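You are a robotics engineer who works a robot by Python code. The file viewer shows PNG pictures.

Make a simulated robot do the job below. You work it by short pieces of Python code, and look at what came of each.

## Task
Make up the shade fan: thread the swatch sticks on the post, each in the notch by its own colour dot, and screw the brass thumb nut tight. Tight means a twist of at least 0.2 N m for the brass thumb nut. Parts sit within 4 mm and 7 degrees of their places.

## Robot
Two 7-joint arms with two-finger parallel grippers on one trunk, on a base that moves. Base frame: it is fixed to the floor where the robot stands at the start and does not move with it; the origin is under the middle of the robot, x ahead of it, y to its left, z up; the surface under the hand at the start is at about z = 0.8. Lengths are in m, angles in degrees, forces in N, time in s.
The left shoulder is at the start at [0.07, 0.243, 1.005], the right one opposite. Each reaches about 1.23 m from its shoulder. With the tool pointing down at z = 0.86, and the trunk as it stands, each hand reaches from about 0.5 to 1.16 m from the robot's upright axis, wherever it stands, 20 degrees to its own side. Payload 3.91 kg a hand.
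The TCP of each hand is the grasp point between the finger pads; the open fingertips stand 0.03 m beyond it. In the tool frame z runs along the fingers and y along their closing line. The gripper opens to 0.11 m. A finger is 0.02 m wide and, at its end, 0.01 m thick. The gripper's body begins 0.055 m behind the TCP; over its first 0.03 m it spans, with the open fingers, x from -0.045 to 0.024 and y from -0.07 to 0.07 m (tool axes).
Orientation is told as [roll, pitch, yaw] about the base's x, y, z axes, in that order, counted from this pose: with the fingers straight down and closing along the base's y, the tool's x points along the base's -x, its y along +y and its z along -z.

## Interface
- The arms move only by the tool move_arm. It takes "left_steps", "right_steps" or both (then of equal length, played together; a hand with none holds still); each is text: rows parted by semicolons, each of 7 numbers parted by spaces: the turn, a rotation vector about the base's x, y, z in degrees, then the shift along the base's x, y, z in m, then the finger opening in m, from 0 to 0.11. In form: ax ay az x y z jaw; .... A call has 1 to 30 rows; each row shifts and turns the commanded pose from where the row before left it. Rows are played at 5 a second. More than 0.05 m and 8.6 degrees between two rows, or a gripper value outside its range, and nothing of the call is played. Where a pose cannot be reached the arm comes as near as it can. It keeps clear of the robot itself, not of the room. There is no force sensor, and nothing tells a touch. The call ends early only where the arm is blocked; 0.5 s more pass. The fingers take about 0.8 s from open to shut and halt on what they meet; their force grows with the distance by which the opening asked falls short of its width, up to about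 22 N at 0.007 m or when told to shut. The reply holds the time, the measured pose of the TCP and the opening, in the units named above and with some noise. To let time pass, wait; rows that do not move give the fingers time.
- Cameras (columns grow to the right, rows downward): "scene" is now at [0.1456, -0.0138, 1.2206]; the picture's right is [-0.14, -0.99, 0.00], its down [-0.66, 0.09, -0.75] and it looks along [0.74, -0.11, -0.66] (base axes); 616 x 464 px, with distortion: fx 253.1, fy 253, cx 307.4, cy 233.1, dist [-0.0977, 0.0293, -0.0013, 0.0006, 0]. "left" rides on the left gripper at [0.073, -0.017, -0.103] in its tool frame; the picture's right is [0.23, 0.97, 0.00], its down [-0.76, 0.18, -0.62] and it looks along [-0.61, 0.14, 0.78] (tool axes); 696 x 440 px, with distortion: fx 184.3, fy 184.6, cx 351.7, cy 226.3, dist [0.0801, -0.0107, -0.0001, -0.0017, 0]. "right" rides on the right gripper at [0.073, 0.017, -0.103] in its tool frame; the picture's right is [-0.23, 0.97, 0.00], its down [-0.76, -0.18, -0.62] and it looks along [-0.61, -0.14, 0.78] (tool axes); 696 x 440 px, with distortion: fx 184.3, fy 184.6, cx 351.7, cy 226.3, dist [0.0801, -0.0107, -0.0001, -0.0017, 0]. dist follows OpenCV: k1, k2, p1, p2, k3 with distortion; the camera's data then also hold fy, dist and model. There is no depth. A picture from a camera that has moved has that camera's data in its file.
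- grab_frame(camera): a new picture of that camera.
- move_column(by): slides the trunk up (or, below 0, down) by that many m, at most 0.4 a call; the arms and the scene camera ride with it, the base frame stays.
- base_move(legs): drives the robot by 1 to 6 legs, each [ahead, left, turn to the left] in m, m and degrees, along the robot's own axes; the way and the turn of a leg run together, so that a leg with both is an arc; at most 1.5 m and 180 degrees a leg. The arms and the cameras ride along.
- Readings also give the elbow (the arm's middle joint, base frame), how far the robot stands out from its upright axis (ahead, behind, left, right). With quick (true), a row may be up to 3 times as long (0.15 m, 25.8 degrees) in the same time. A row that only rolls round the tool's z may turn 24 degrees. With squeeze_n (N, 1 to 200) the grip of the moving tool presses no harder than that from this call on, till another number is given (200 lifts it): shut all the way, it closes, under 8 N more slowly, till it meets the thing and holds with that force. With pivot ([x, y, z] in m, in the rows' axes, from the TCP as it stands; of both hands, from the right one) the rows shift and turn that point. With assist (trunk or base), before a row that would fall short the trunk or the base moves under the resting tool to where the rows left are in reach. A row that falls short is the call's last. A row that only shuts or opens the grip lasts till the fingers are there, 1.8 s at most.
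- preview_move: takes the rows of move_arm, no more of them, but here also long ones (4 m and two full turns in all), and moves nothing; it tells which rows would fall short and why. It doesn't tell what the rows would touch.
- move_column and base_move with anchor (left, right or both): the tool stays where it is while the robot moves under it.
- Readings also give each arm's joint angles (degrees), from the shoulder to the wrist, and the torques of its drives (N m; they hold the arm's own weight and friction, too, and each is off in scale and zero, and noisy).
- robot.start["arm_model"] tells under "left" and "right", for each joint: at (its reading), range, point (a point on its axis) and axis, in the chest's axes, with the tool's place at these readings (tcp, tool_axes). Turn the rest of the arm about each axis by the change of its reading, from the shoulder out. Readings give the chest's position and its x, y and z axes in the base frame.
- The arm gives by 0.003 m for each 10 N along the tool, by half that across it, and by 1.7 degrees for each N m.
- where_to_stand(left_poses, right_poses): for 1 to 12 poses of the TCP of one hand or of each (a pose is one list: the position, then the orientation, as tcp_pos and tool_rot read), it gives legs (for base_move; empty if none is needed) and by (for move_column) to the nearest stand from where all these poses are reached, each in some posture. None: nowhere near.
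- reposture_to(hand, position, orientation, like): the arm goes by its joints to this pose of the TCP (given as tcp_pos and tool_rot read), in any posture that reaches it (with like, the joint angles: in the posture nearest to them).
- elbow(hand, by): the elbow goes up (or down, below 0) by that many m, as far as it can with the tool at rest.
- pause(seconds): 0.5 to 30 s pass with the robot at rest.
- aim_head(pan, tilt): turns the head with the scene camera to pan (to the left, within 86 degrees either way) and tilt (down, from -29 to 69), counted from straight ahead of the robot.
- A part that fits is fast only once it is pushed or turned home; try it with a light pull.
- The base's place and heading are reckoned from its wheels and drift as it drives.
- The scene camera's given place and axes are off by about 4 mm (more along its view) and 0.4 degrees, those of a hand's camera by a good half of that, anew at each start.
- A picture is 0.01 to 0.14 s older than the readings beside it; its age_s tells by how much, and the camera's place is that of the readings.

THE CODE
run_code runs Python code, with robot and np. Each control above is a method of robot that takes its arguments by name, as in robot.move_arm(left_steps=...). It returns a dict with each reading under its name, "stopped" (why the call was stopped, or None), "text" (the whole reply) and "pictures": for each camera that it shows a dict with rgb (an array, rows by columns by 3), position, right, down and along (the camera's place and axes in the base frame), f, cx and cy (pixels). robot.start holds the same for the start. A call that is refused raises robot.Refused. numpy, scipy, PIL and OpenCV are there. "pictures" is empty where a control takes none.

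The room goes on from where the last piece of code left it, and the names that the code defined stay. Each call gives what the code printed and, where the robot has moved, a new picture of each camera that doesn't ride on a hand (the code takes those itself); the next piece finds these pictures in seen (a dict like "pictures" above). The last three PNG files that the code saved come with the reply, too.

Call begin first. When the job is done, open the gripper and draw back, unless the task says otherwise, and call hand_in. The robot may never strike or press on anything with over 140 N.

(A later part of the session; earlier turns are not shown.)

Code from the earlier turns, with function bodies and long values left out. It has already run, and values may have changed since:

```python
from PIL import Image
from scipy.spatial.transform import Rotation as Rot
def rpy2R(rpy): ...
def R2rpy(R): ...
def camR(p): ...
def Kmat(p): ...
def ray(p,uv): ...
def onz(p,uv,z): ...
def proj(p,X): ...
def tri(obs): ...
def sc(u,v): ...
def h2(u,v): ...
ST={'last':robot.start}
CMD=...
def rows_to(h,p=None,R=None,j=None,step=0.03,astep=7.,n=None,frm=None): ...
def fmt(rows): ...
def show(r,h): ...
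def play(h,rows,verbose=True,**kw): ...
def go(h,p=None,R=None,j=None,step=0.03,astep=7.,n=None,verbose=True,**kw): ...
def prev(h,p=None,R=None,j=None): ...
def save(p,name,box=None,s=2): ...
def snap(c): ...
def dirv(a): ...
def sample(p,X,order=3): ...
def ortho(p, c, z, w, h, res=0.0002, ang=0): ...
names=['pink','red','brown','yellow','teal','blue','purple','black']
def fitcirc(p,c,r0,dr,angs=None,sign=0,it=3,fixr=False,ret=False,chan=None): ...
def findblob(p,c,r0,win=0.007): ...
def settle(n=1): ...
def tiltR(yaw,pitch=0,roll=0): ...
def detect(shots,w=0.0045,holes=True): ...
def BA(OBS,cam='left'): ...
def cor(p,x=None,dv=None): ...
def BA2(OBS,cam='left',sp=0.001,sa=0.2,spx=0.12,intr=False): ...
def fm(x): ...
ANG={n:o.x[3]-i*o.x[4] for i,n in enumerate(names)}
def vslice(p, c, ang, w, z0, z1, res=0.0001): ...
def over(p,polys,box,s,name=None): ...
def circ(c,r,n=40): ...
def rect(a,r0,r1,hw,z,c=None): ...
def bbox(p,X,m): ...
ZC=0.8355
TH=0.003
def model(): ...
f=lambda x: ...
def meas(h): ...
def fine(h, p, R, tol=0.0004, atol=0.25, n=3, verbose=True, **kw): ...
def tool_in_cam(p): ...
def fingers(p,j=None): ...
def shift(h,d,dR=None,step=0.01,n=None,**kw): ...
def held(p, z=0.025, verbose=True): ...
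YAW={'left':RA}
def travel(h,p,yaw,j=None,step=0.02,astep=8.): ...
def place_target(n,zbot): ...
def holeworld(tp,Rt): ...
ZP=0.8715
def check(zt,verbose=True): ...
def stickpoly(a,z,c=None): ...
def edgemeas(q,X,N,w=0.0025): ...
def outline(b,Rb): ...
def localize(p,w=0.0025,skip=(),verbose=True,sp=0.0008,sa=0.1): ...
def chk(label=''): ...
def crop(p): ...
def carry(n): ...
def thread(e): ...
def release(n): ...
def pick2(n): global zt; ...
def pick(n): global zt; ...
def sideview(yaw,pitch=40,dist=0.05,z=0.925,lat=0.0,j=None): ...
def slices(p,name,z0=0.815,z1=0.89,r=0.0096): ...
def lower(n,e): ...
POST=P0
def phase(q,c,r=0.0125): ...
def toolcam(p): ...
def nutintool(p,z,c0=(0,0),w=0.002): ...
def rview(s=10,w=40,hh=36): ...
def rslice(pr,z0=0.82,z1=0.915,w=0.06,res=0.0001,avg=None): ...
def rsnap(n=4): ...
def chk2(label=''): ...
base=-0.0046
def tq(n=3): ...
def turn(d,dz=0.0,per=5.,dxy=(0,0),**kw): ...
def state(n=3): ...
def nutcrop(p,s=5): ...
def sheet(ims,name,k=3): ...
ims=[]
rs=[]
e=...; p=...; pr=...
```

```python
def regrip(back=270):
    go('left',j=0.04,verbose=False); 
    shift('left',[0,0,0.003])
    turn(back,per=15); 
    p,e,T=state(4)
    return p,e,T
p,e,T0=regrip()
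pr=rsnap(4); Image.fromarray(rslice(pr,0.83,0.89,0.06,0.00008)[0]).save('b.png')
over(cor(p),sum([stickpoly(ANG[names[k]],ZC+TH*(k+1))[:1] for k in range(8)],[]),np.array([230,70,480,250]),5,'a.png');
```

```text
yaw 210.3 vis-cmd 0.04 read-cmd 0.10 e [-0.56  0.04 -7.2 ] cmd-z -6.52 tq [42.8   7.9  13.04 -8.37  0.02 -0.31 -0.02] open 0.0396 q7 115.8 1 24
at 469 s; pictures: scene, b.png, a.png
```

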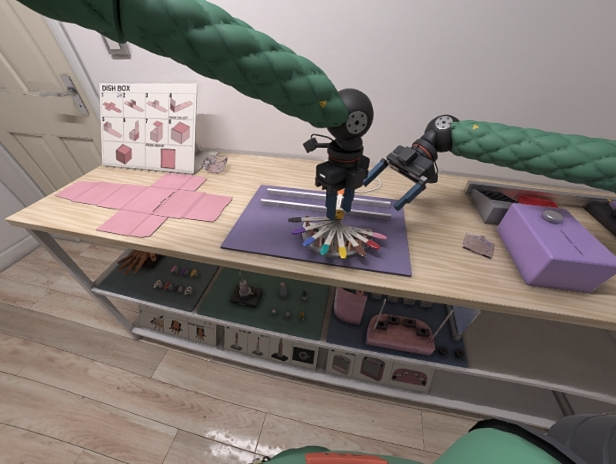

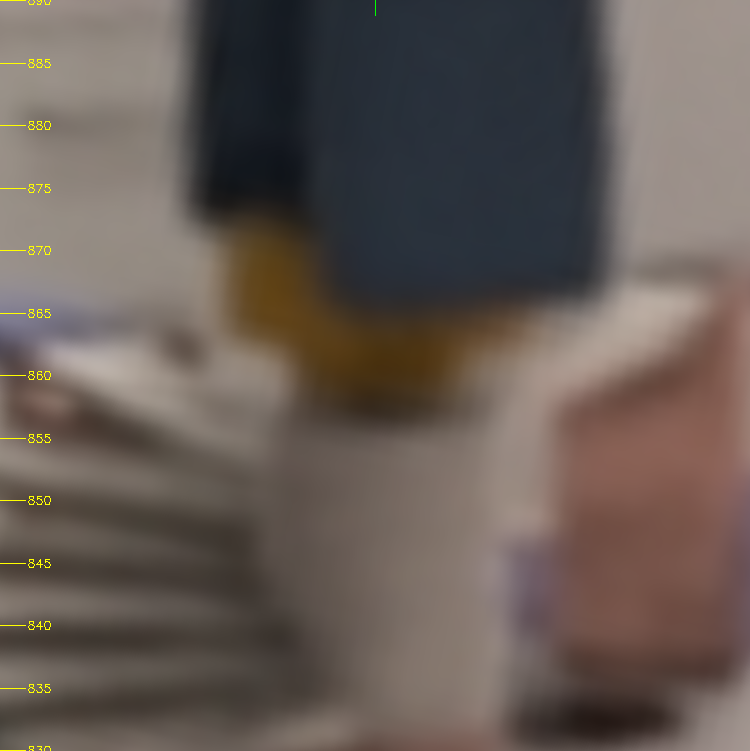

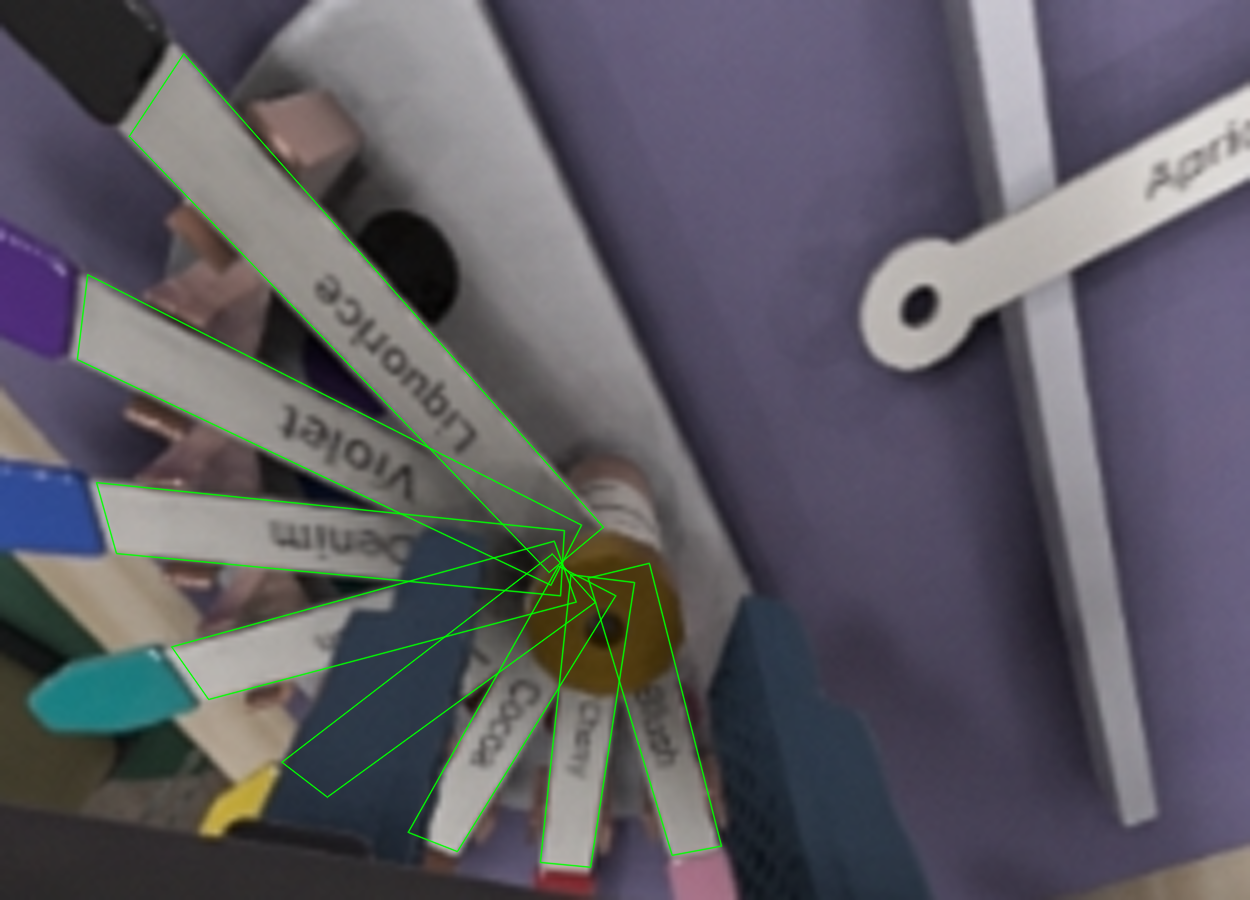

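```python
shift('left',np.r_[-0.6*e[:2],-0.0032]); p,e,T=state(3)
go('left',j=0.0,squeeze_n=16,verbose=False); p,e,T=state(4)
ims=[nutcrop(p)]
for k in range(11):
    turn(-15,-0.001*15/360); p,e,T=state(4); ims.append(nutcrop(p))
    if abs(T[6])>0.2: break
sheet(ims,'a.png')
pr=rsnap(4); Image.fromarray(rslice(pr,0.83,0.89,0.06,0.00008)[0]).save('b.png')
```

```text
yaw 210.3 vis-cmd 0.01 read-cmd 0.10 e [ -0.3    0.34 -10.93] cmd-z -5.99 tq [43.29  7.39 12.68 -8.13  0.09 -0.28  0.01] open 0.0396 q7 116.0 1 23
yaw 210.3 vis-cmd -0.04 read-cmd 0.10 e [ -0.35  -0.01 -11.07] cmd-z -5.85 tq [44.33  8.49 13.08 -8.99 -0.06  0.02  0.05] open 0.0236 q7 115.9 1 30
yaw 195.3 vis-cmd -0.09 read-cmd 0.20 e [ -0.32  -0.17 -11.61] cmd-z -5.35 tq [44.38  8.1  13.98 -8.79 -0.   -0.   -0.06] open 0.0236 q7 102.2 1 31
yaw 180.3 vis-cmd -0.20 read-cmd 0.00 e [ -0.34  -0.03 -12.06] cmd-z -4.94 tq [45.36  7.72 14.54 -8.67 -0.07 -0.04  0.07] open 0.0236 q7 88.2 2 34
yaw 165.3 vis-cmd 0.10 read-cmd 0.30 e [ -0.38   0.01 -11.97] cmd-z -5.07 tq [45.42  6.82 14.62 -8.8  -0.04 -0.06 -0.05] open 0.0236 q7 74.5 2 38
yaw 150.3 vis-cmd 0.19 read-cmd 0.20 e [ -0.33   0.1  -11.9 ] cmd-z -5.19 tq [46.02  6.6  15.68 -7.61 -0.04 -0.02  0.03] open 0.0236 q7 60.5 1 40
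yaw 135.3 vis-cmd -0.14 read-cmd -0.00 e [ -0.23   0.15 -11.75] cmd-z -5.38 tq [46.5   4.08 16.52 -7.86 -0.02 -0.84  0.06] open 0.0236 q7 45.8 1 39
yaw 120.3 vis-cmd -0.22 read-cmd -0.10 e [ -0.18   0.27 -11.86] cmd-z -5.31 tq [48.19  6.72 17.4  -7.58 -0.1   0.    0.07] open 0.0236 q7 31.5 1 34
yaw 105.3 vis-cmd -0.02 read-cmd 0.10 e [ -0.2    0.31 -12.1 ] cmd-z -5.12 tq [46.61  4.91 16.3  -5.08  0.56  0.06  0.09] open 0.0236 q7 17.3 1 29
yaw 90.3 vis-cmd -0.07 read-cmd 0.20 e [ -0.52   0.27 -10.84] cmd-z -6.41 tq [46.89  5.82 16.36 -6.37  0.02 -0.02  0.03] open 0.0236 q7 2.9 1 24
yaw 75.3 vis-cmd -0.03 read-cmd 0.10 e [ -0.2    0.27 -11.6 ] cmd-z -5.70 tq [47.2   4.8  16.42 -6.4  -0.07 -0.24  0.09] open 0.0236 q7 -12.0 1 20
yaw 60.3 vis-cmd 0.02 read-cmd 0.20 e [ -0.16   0.33 -11.13] cmd-z -6.21 tq [50.92  4.68 19.4  -6.78  0.01 -0.4   0.  ] open 0.0236 q7 -26.4 1 23
yaw 45.3 vis-cmd 0.00 read-cmd 0.00 e [ -0.2    0.16 -11.84] cmd-z -5.54 tq [48.84  3.96 18.43 -4.16  0.62 -0.03  0.05] open 0.0236 q7 -41.1 1 22
at 509 s; pictures: scene, a.png, b.png
```

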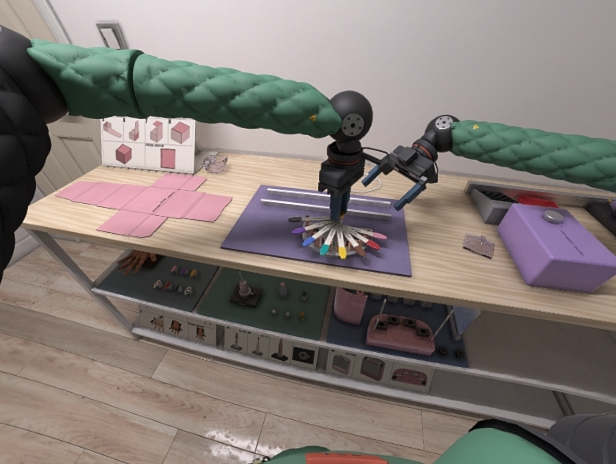

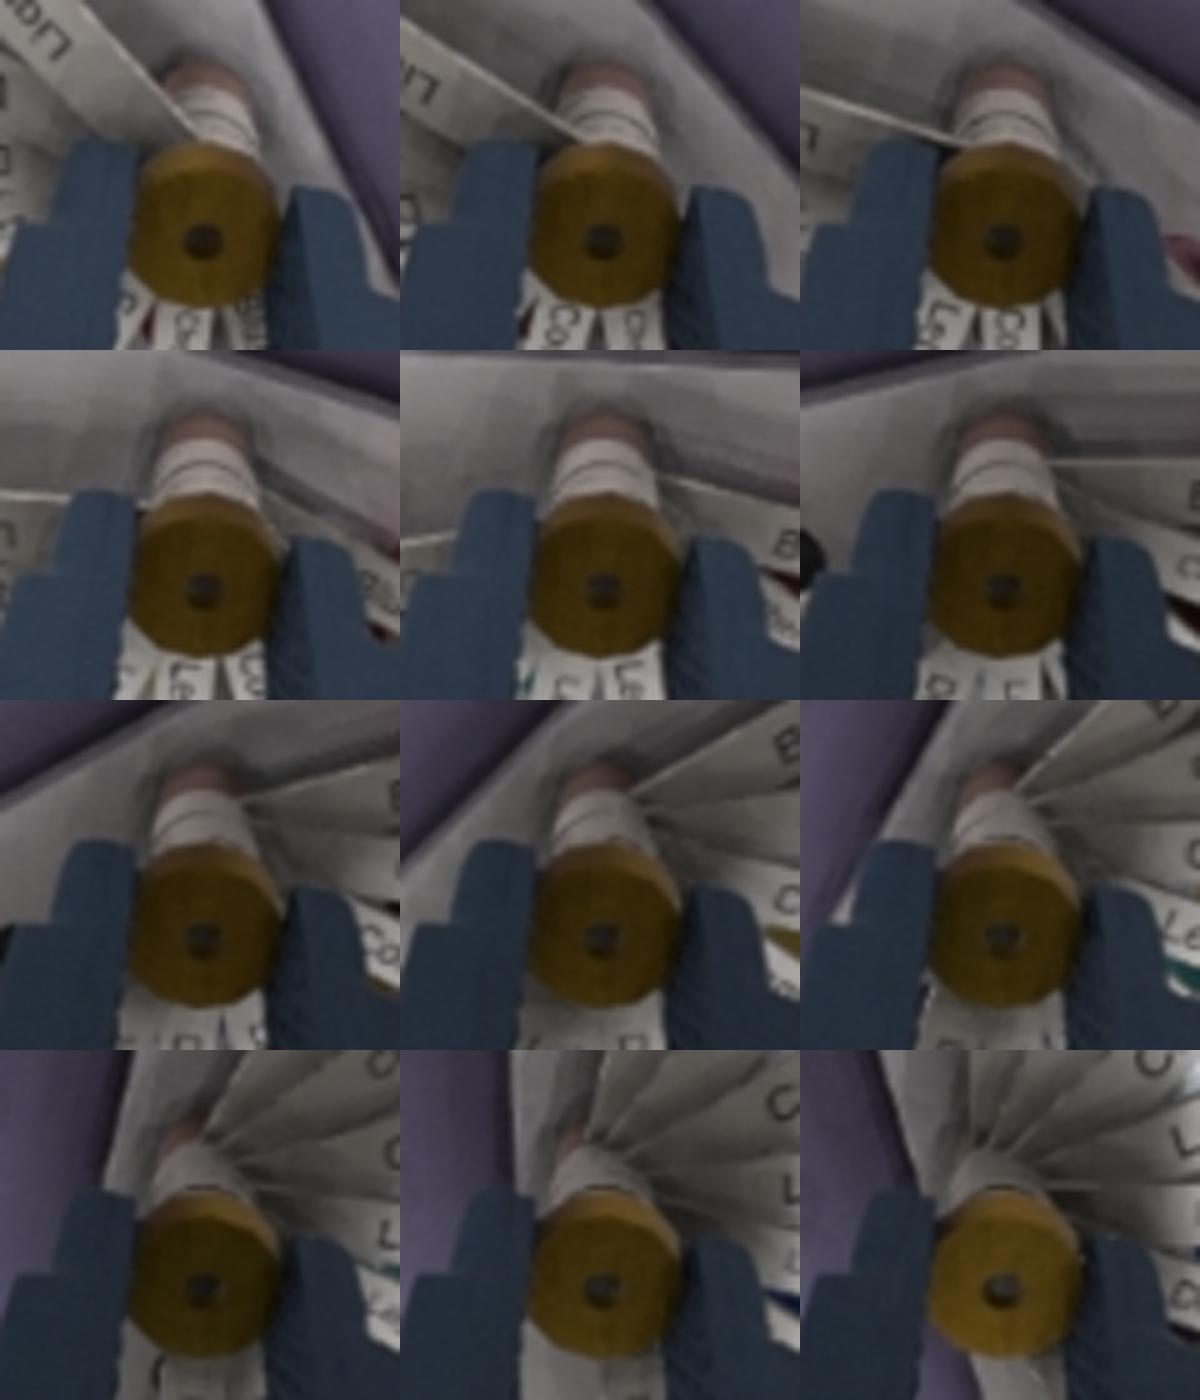

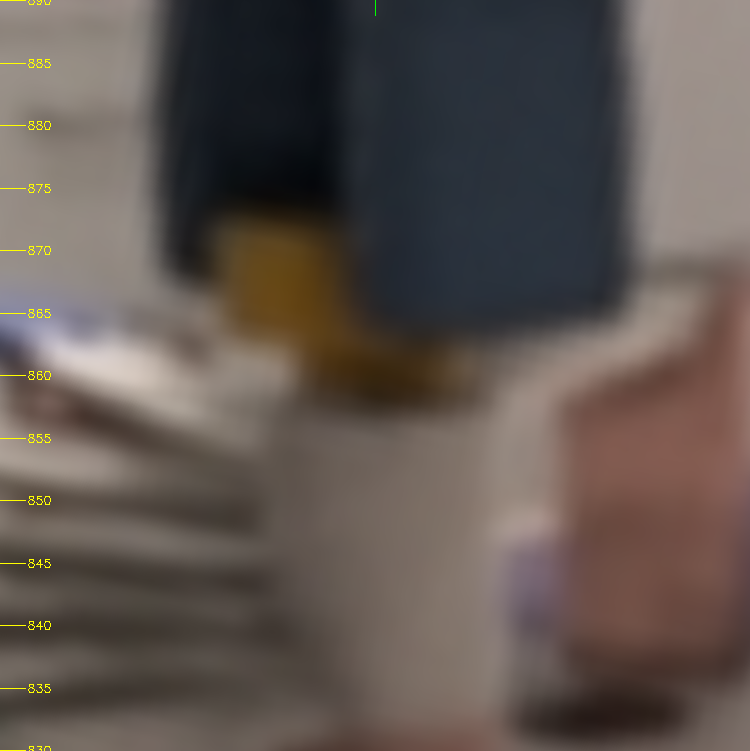

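```python
ims=[]
for k in range(8):
    turn(-15,-0.0015*15/360); p,e,T=state(4); ims.append(nutcrop(p))
    if abs(T[6])>0.2: break
sheet(ims,'a.png')
pr=rsnap(4); Image.fromarray(rslice(pr,0.83,0.89,0.06,0.00008)[0]).save('b.png')
```

```text
yaw 30.3 vis-cmd 0.07 read-cmd 0.00 e [  0.25   0.21 -12.23] cmd-z -5.21 tq [49.78  4.   18.36 -5.3   0.15 -0.18  0.04] open 0.0236 q7 -55.8 1 22
yaw 15.3 vis-cmd -0.02 read-cmd 0.00 e [ -0.45   0.71 -11.19] cmd-z -6.31 tq [50.3   3.72 19.23 -4.6   0.22 -0.3  -0.  ] open 0.0236 q7 -70.8 0 21
yaw 0.3 vis-cmd 0.40 read-cmd 0.40 e [ -0.01   0.34 -11.55] cmd-z -6.01 tq [50.12  3.76 18.78 -5.03  0.16 -0.17  0.03] open 0.0236 q7 -85.2 0 20
yaw -14.7 vis-cmd 0.37 read-cmd 0.10 e [ -0.11   0.08 -11.7 ] cmd-z -5.93 tq [50.06  3.27 19.02 -4.43  0.25 -0.25 -0.03] open 0.0236 q7 -100.3 0 26
yaw -29.7 vis-cmd 0.33 read-cmd 0.20 e [  0.19   0.28 -11.87] cmd-z -5.82 tq [49.31  3.34 18.8  -3.29  0.72 -0.1   0.01] open 0.0236 q7 -115.0 0 28
yaw -44.7 vis-cmd 0.62 read-cmd 0.30 e [ -0.02   0.23 -12.08] cmd-z -5.67 tq [49.56  2.95 18.92 -3.15  0.64 -0.09  0.03] open 0.0236 q7 -129.6 0 21
yaw -59.7 vis-cmd 0.01 read-cmd -0.00 e [  0.35   0.2  -12.65] cmd-z -5.16 tq [50.16  3.69 19.24 -3.75  0.07 -0.16 -0.  ] open 0.0236 q7 -144.9 0 15
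yaw -74.7 vis-cmd 0.24 read-cmd 0.20 e [  0.23  -0.48 -12.28] cmd-z -5.60 tq [50.18  3.26 19.22 -3.64  0.26 -0.21 -0.08] open 0.0236 q7 -159.5 0 19
at 533 s; pictures: scene, a.png, b.png
```

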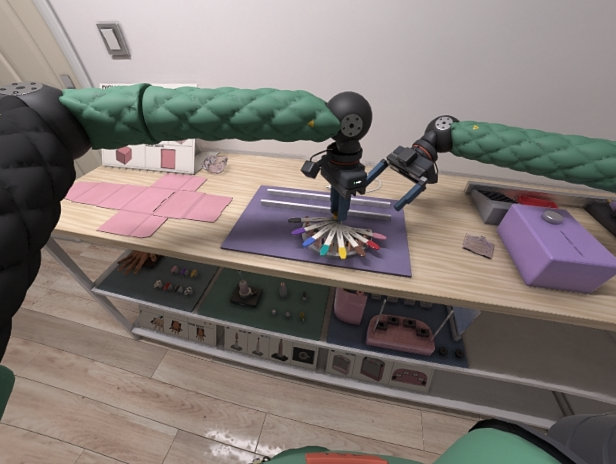

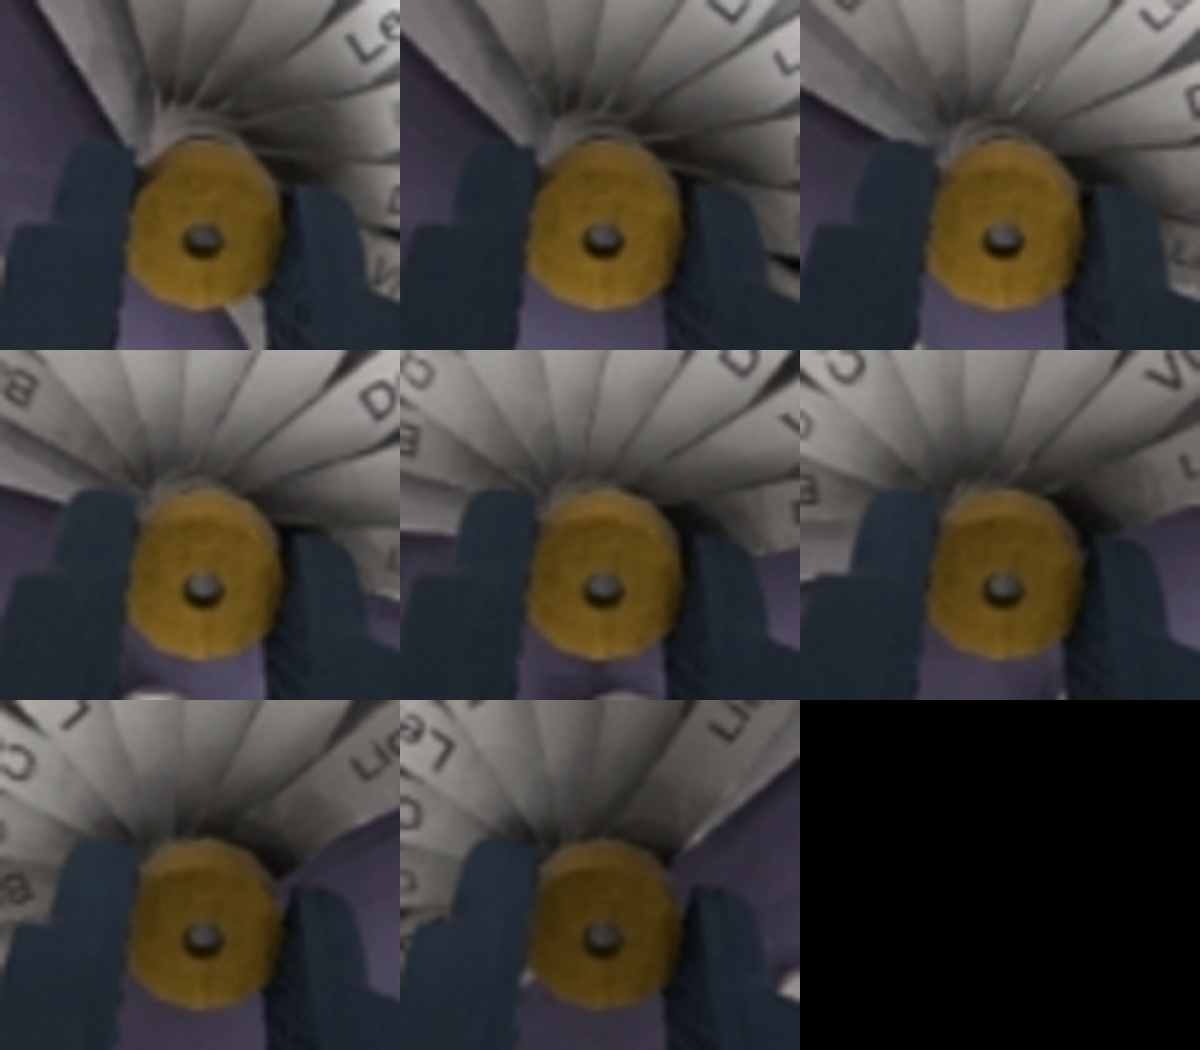

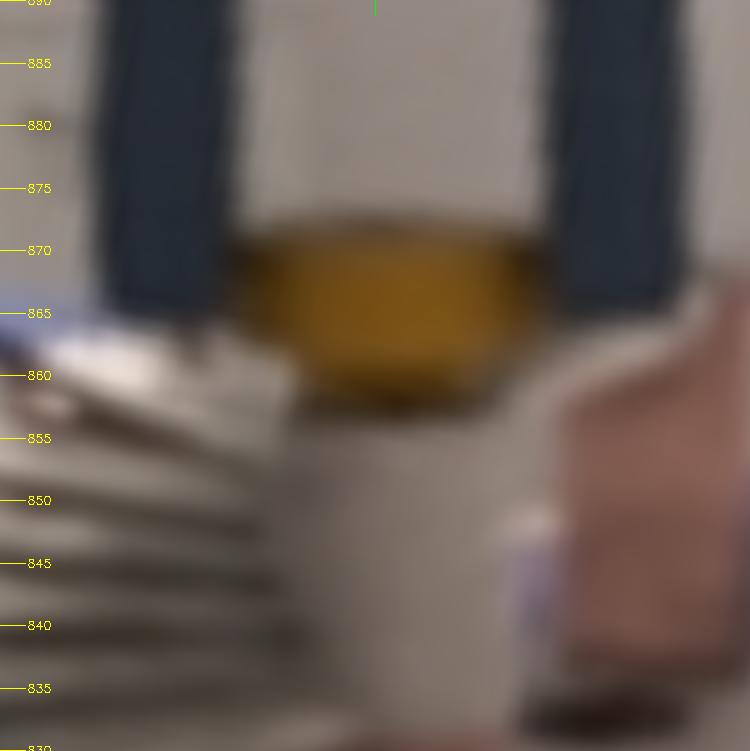

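```python
p,e,T0=regrip()
shift('left',np.r_[-0.6*e[:2],-0.0033]); p,e,T=state(3)
go('left',j=0.0,squeeze_n=16,verbose=False); p,e,T=state(4)
ims=[nutcrop(p)]
for k in range(11):
    turn(-15,-0.001*15/360); p,e,T=state(4); ims.append(nutcrop(p))
    if abs(T[6])>0.15 or ST['last']['left_opening']>0.0240: break
sheet(ims,'a.png')
pr=rsnap(4); Image.fromarray(rslice(pr,0.83,0.89,0.06,0.00008)[0]).save('b.png')
```

```text
yaw 195.3 vis-cmd 0.03 read-cmd 0.10 e [-0.5   0.4  -7.44] cmd-z -7.43 tq [43.61  6.69 13.48 -8.48  0.06 -0.29  0.  ] open 0.0396 q7 102.2 1 33
yaw 195.3 vis-cmd 0.02 read-cmd 0.10 e [ -0.35  -0.21 -10.29] cmd-z -7.89 tq [43.72  6.33 13.62 -7.87  0.1  -0.31 -0.04] open 0.0396 q7 102.3 1 32
yaw 195.3 vis-cmd 0.05 read-cmd 0.10 e [-0.36 -0.32 -9.91] cmd-z -8.27 tq [43.1   7.36 12.5  -7.83 -0.03 -0.01  0.01] open 0.0238 q7 102.2 1 33
yaw 180.3 vis-cmd 0.42 read-cmd 0.40 e [ -0.23  -0.34 -10.25] cmd-z -7.97 tq [43.54  6.66 12.67 -7.79 -0.11 -0.06  0.02] open 0.0238 q7 88.7 2 34
yaw 165.3 vis-cmd -0.05 read-cmd 0.00 e [ -0.42  -0.3  -11.01] cmd-z -7.25 tq [43.88  4.57 14.79 -8.14 -0.03 -0.94  0.03] open 0.0238 q7 74.3 1 39
yaw 150.3 vis-cmd -0.09 read-cmd -0.10 e [ -0.44  -0.1  -11.26] cmd-z -7.04 tq [44.31  3.38 15.38 -6.74  0.12 -0.95 -0.03] open 0.0238 q7 60.1 2 40
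yaw 135.3 vis-cmd 0.19 read-cmd 0.20 e [ -0.4    0.03 -11.09] cmd-z -7.26 tq [46.1   4.39 16.91 -7.72  0.09 -0.91  0.04] open 0.0238 q7 46.1 1 39
yaw 120.3 vis-cmd -0.08 read-cmd -0.00 e [ -0.22   0.28 -11.26] cmd-z -7.12 tq [46.13  4.21 16.98 -6.78  0.14 -0.87  0.  ] open 0.0238 q7 31.7 1 34
yaw 105.3 vis-cmd -0.12 read-cmd 0.10 e [  0.03   0.31 -11.12] cmd-z -7.31 tq [46.6   3.95 17.65 -6.94 -0.04 -1.05 -0.05] open 0.0238 q7 17.0 1 32
yaw 90.3 vis-cmd -0.58 read-cmd -0.10 e [  0.04   0.56 -11.12] cmd-z -7.35 tq [47.4   3.62 17.38 -4.44  0.7  -0.06  0.02] open 0.0238 q7 2.7 1 23
yaw 75.3 vis-cmd -0.40 read-cmd -0.10 e [  0.44   0.35 -12.82] cmd-z -5.69 tq [46.1   4.11 15.53 -4.2   0.55  0.02 -0.09] open 0.0238 q7 -12.0 1 20
yaw 60.3 vis-cmd 0.08 read-cmd 0.30 e [  0.64   0.2  -12.6 ] cmd-z -5.95 tq [46.82  4.52 16.53 -3.52  0.68  0.16 -0.07] open 0.0238 q7 -26.3 1 24
yaw 45.3 vis-cmd -0.03 read-cmd 0.00 e [  0.91   0.19 -13.25] cmd-z -5.34 tq [47.84  3.88 17.06 -3.7   0.62  0.04 -0.02] open 0.0238 q7 -41.1 1 21
yaw 30.3 vis-cmd -0.15 read-cmd 0.00 e [  1.16   0.04 -13.16] cmd-z -5.48 tq [47.16  3.43 16.62 -2.83  0.81  0.18  0.06] open 0.0238 q7 -55.9 1 22
at 581 s; pictures: scene, a.png, b.png
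```

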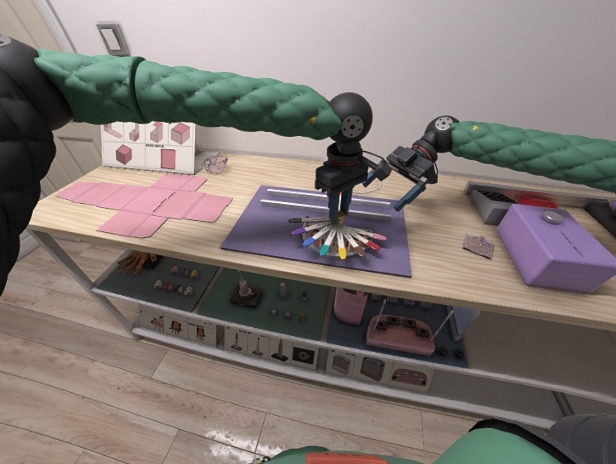

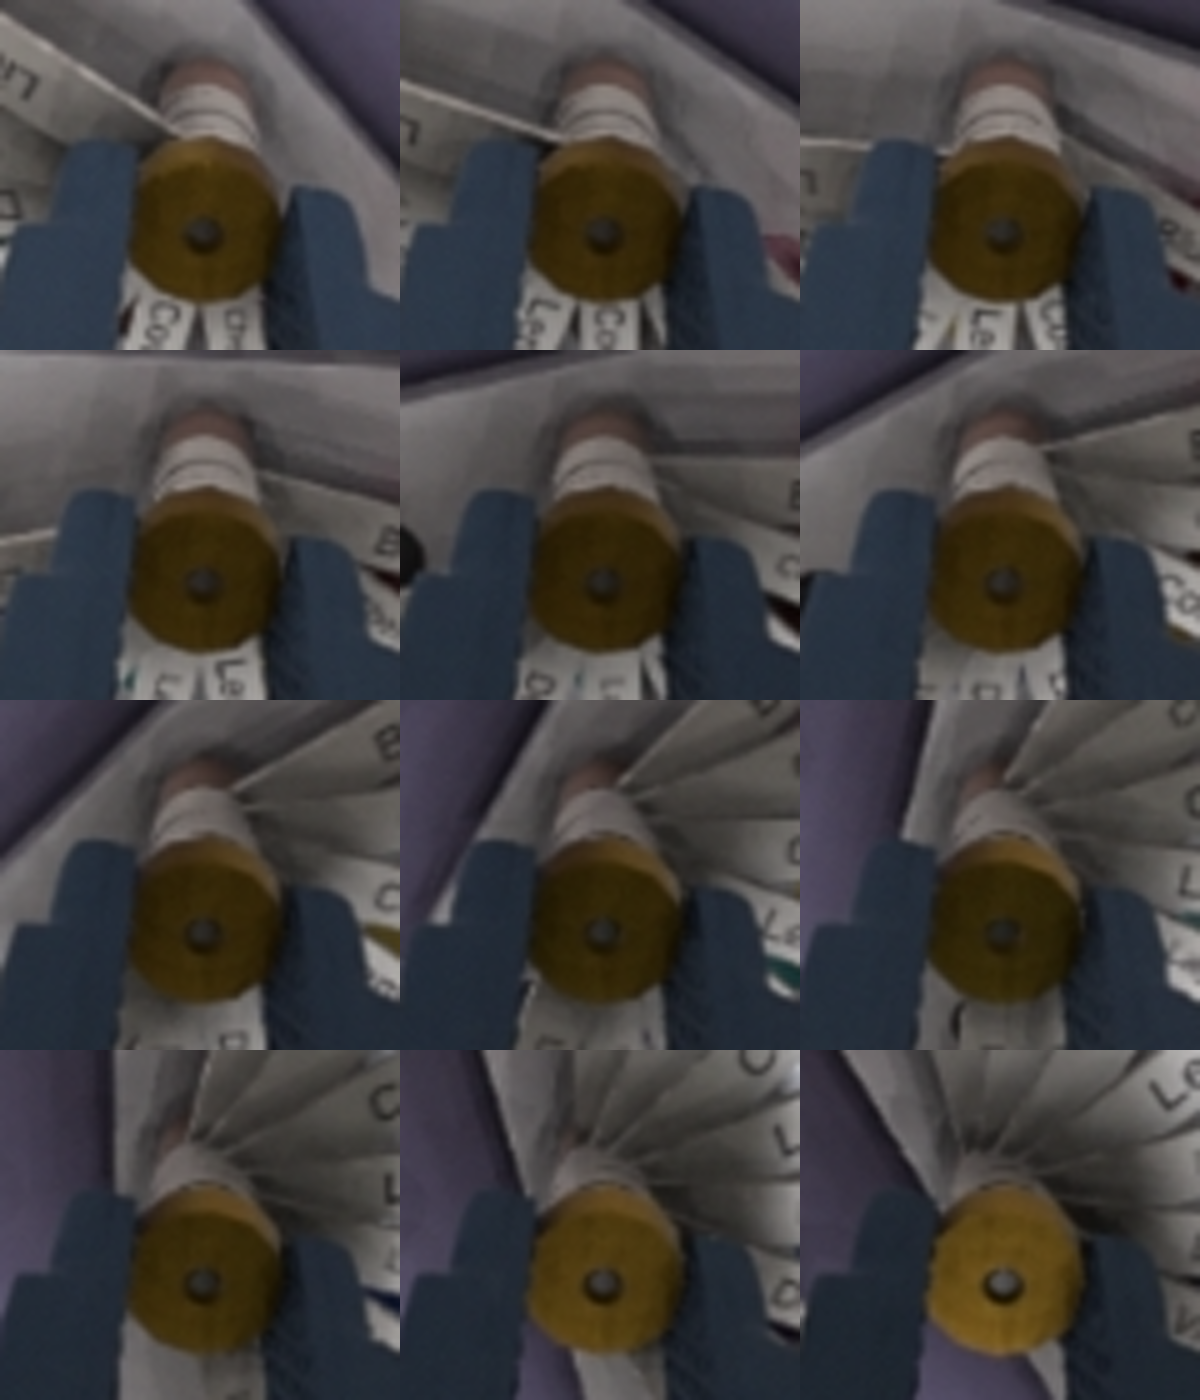

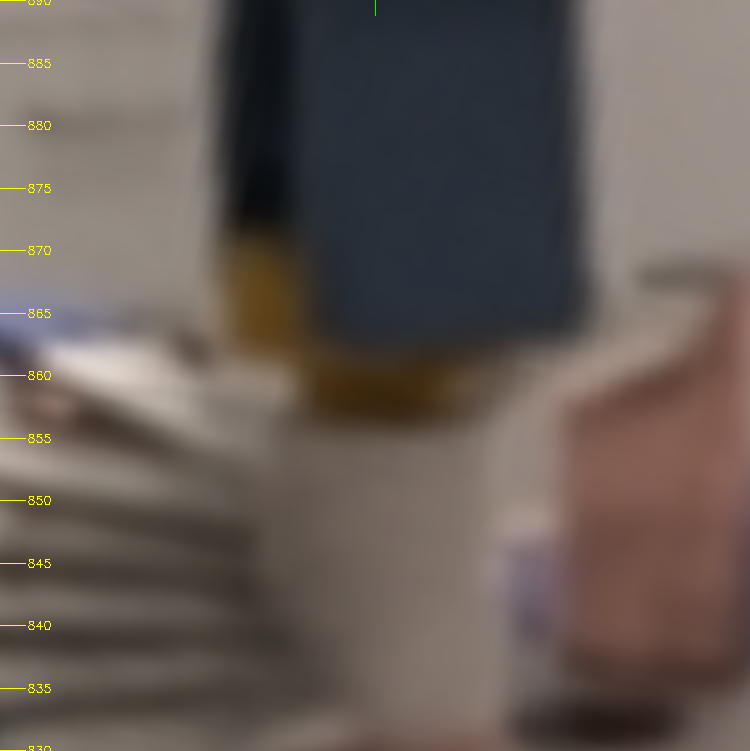

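```python
ims=[]
for k in range(10):
    turn(-10,-0.001*10/360); p,e,T=state(4); ims.append(nutcrop(p))
    if abs(T[6])>0.15 or ST['last']['left_opening']>0.0241: break
sheet(ims,'a.png')
pr=rsnap(4); Image.fromarray(rslice(pr,0.83,0.89,0.06,0.00008)[0]).save('b.png')
```

```text
yaw 20.3 vis-cmd 0.17 read-cmd 0.00 e [  0.81   0.33 -12.05] cmd-z -6.62 tq [47.31  5.01 16.77 -4.8   0.05 -0.03  0.03] open 0.0238 q7 -65.6 0 21
yaw 10.3 vis-cmd 0.14 read-cmd 0.20 e [  0.7    0.31 -11.27] cmd-z -7.42 tq [47.93  4.76 16.75 -4.57 -0.01  0.02  0.07] open 0.0238 q7 -75.5 0 20
yaw 0.3 vis-cmd -0.04 read-cmd 0.00 e [  0.67   0.45 -10.71] cmd-z -8.01 tq [47.72  5.02 17.38 -5.15  0.04 -0.06  0.04] open 0.0238 q7 -85.6 0 22
yaw -9.7 vis-cmd 0.44 read-cmd 0.20 e [  0.77  -0.03 -12.21] cmd-z -6.54 tq [48.5   3.05 17.94 -2.64  0.81  0.03 -0.01] open 0.0238 q7 -95.1 0 26
yaw -19.7 vis-cmd 0.28 read-cmd -0.00 e [  0.89  -0.35 -12.47] cmd-z -6.31 tq [48.05  3.53 17.36 -2.54  0.87  0.15 -0.06] open 0.0238 q7 -105.2 0 28
yaw -29.7 vis-cmd 0.18 read-cmd -0.10 e [  0.8   -0.37 -12.37] cmd-z -6.44 tq [48.45  3.19 17.3  -2.94  0.68  0.15  0.04] open 0.0238 q7 -115.1 0 26
yaw -39.7 vis-cmd 0.30 read-cmd -0.00 e [  0.28   0.59 -10.87] cmd-z -7.96 tq [48.28  3.17 17.88 -2.46  0.63  0.12 -0.02] open 0.0238 q7 -124.7 0 26
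yaw -49.7 vis-cmd 0.26 read-cmd 0.10 e [  1.     1.29 -12.06] cmd-z -6.79 tq [48.17  3.11 17.69 -1.93  0.85  0.13 -0.06] open 0.0238 q7 -134.8 0 17
yaw -59.7 vis-cmd 0.05 read-cmd -0.10 e [  0.69   0.66 -12.3 ] cmd-z -6.58 tq [47.9   1.05 18.04 -4.03  0.14 -0.94  0.  ] open 0.0238 q7 -144.8 0 15
yaw -69.7 vis-cmd -0.11 read-cmd -0.10 e [  0.28  -0.74 -12.85] cmd-z -6.06 tq [49.04  0.83 18.61 -2.53  0.66 -0.63  0.02] open 0.0238 q7 -154.7 0 18
at 609 s; pictures: scene, a.png, b.png
```

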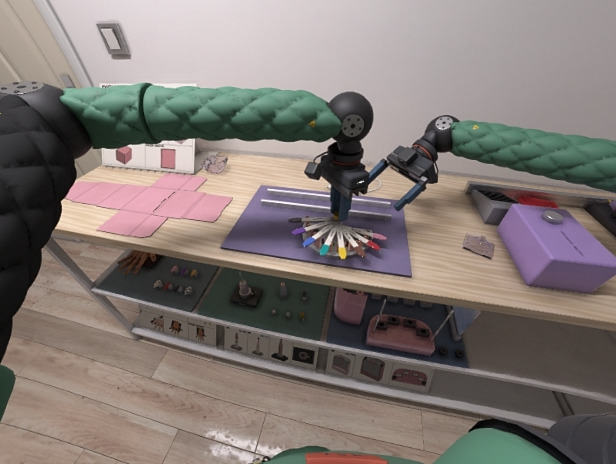

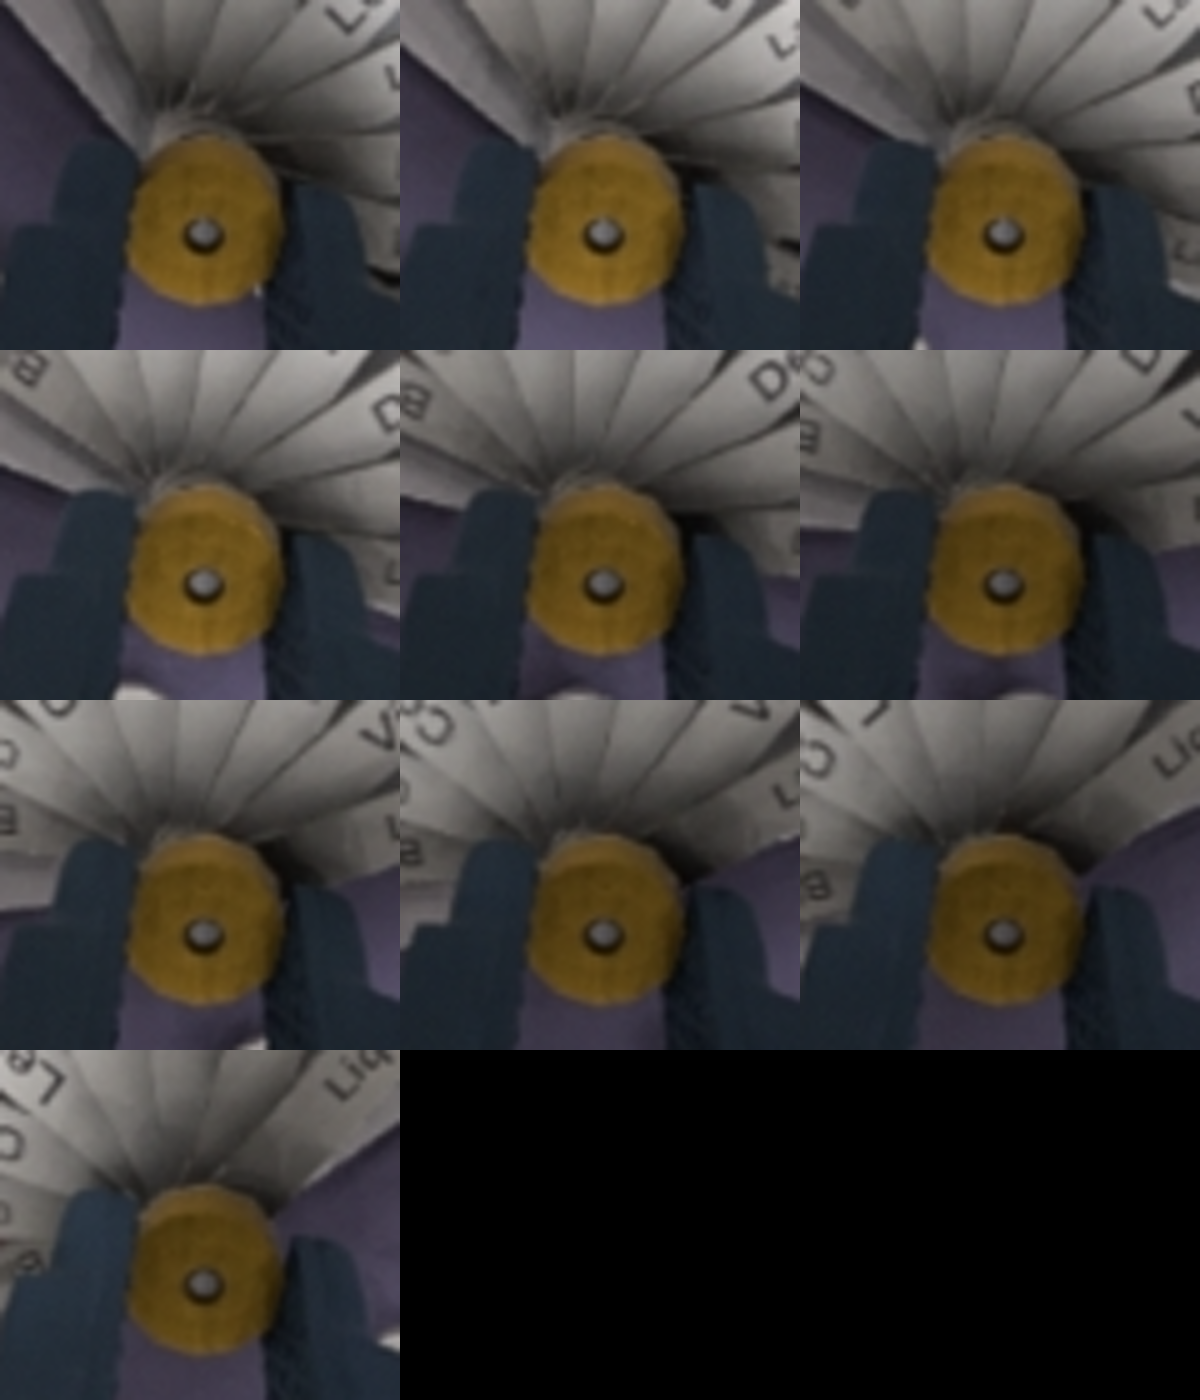

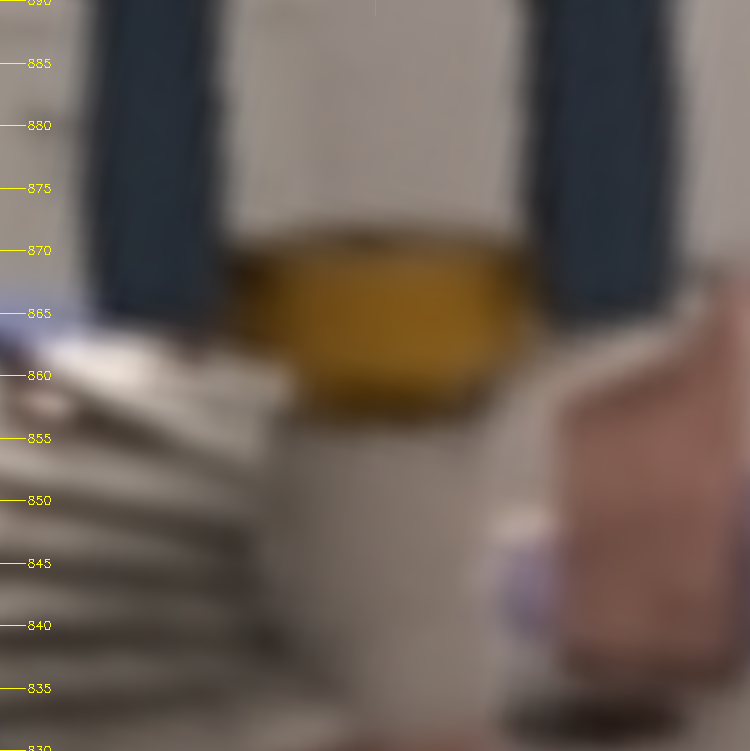

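```python
p,e,T0=regrip(270)
shift('left',np.r_[-0.6*e[:2],-0.0125-e[2]]); p,e,T=state(3)
go('left',j=0.0,squeeze_n=16,verbose=False); p,e,T=state(4); op0=ST['last']['left_opening']
ims=[nutcrop(p)]
for k in range(14):
    turn(-10,-0.001*10/360); p,e,T=state(4); ims.append(nutcrop(p))
    if abs(T[6])>0.15 or ST['last']['left_opening']>op0+0.00025: break
sheet(ims[-6:],'a.png')
pr=rsnap(4); Image.fromarray(rslice(pr,0.83,0.89,0.06,0.00008)[0]).save('b.png')
```

```text
yaw 200.3 vis-cmd -0.12 read-cmd 0.00 e [ 0.03 -0.64 -8.13] cmd-z -7.79 tq [43.13  7.24 13.07 -8.6   0.08 -0.28  0.02] open 0.0397 q7 106.5 1 32
yaw 200.3 vis-cmd -0.12 read-cmd 0.00 e [  0.18  -0.46 -12.51] cmd-z -7.77 tq [43.18  7.   13.26 -8.2   0.15 -0.27  0.01] open 0.0397 q7 106.7 1 29
yaw 200.3 vis-cmd -0.10 read-cmd -0.10 e [  0.45   0.28 -12.11] cmd-z -8.17 tq [42.68  5.49 14.31 -6.38  0.67 -0.68  0.03] open 0.0232 q7 106.9 1 32
yaw 190.3 vis-cmd -0.13 read-cmd -0.20 e [  0.53  -0.19 -12.98] cmd-z -7.34 tq [44.34  6.58 14.03 -5.93  0.67  0.14  0.06] open 0.0232 q7 97.7 1 31
yaw 180.3 vis-cmd 0.25 read-cmd 0.20 e [  0.79  -0.26 -12.81] cmd-z -7.53 tq [43.65  7.22 12.67 -7.6  -0.06 -0.02  0.05] open 0.0232 q7 88.7 2 34
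yaw 170.3 vis-cmd -0.00 read-cmd 0.00 e [  0.5   -0.41 -13.23] cmd-z -7.14 tq [45.76  5.92 15.27 -5.56  0.57  0.06  0.01] open 0.0232 q7 79.3 2 34
yaw 160.3 vis-cmd -0.10 read-cmd -0.00 e [  0.37  -0.5  -13.35] cmd-z -7.05 tq [45.31  6.18 14.82 -5.93  0.65  0.12  0.06] open 0.0232 q7 69.6 2 40
yaw 150.3 vis-cmd 0.17 read-cmd 0.20 e [  0.27  -0.49 -13.6 ] cmd-z -6.82 tq [46.17  6.46 14.99 -7.33 -0.06  0.06  0.08] open 0.0232 q7 60.4 2 40
yaw 140.3 vis-cmd 0.23 read-cmd 0.10 e [  0.19  -0.53 -13.56] cmd-z -6.89 tq [46.44  7.03 15.26 -7.59 -0.09 -0.02  0.03] open 0.0232 q7 51.0 2 40
yaw 130.3 vis-cmd 0.14 read-cmd -0.00 e [  0.08  -0.71 -13.85] cmd-z -6.63 tq [46.54  6.41 15.31 -7.34 -0.12  0.04  0.11] open 0.0232 q7 41.3 1 34
yaw 120.3 vis-cmd 0.24 read-cmd 0.20 e [  0.11  -0.59 -13.77] cmd-z -6.74 tq [47.3   6.22 15.43 -6.9  -0.06  0.05  0.03] open 0.0232 q7 31.7 1 34
yaw 110.3 vis-cmd 0.14 read-cmd 0.10 e [  0.05  -0.5  -13.93] cmd-z -6.61 tq [47.01  6.28 15.41 -7.14 -0.1   0.02  0.05] open 0.0232 q7 22.1 1 33
yaw 100.3 vis-cmd -0.13 read-cmd 0.10 e [ -0.34  -0.59 -12.67] cmd-z -7.90 tq [47.05  6.03 15.74 -6.23 -0.09 -0.09  0.06] open 0.0232 q7 12.4 1 30
yaw 90.3 vis-cmd 0.00 read-cmd 0.20 e [ -0.42  -0.63 -12.75] cmd-z -7.84 tq [46.66  5.83 16.28 -6.74 -0.1  -0.03 -0.01] open 0.0232 q7 2.8 1 22
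yaw 80.3 vis-cmd 0.04 read-cmd 0.10 e [ -0.37  -0.38 -13.38] cmd-z -7.24 tq [47.71  5.23 16.28 -6.7  -0.14 -0.    0.09] open 0.0232 q7 -6.8 1 20
yaw 70.3 vis-cmd 0.22 read-cmd 0.20 e [ -0.45  -0.44 -13.64] cmd-z -7.01 tq [47.2   5.46 16.59 -6.07 -0.09  0.04  0.02] open 0.0232 q7 -16.5 1 20
yaw 60.3 vis-cmd 0.41 read-cmd 0.40 e [ -0.38  -0.32 -13.79] cmd-z -6.89 tq [47.75  5.38 16.42 -5.89 -0.16 -0.12  0.07] open 0.0232 q7 -26.0 1 23
at 662 s; pictures: scene, a.png, b.png
```

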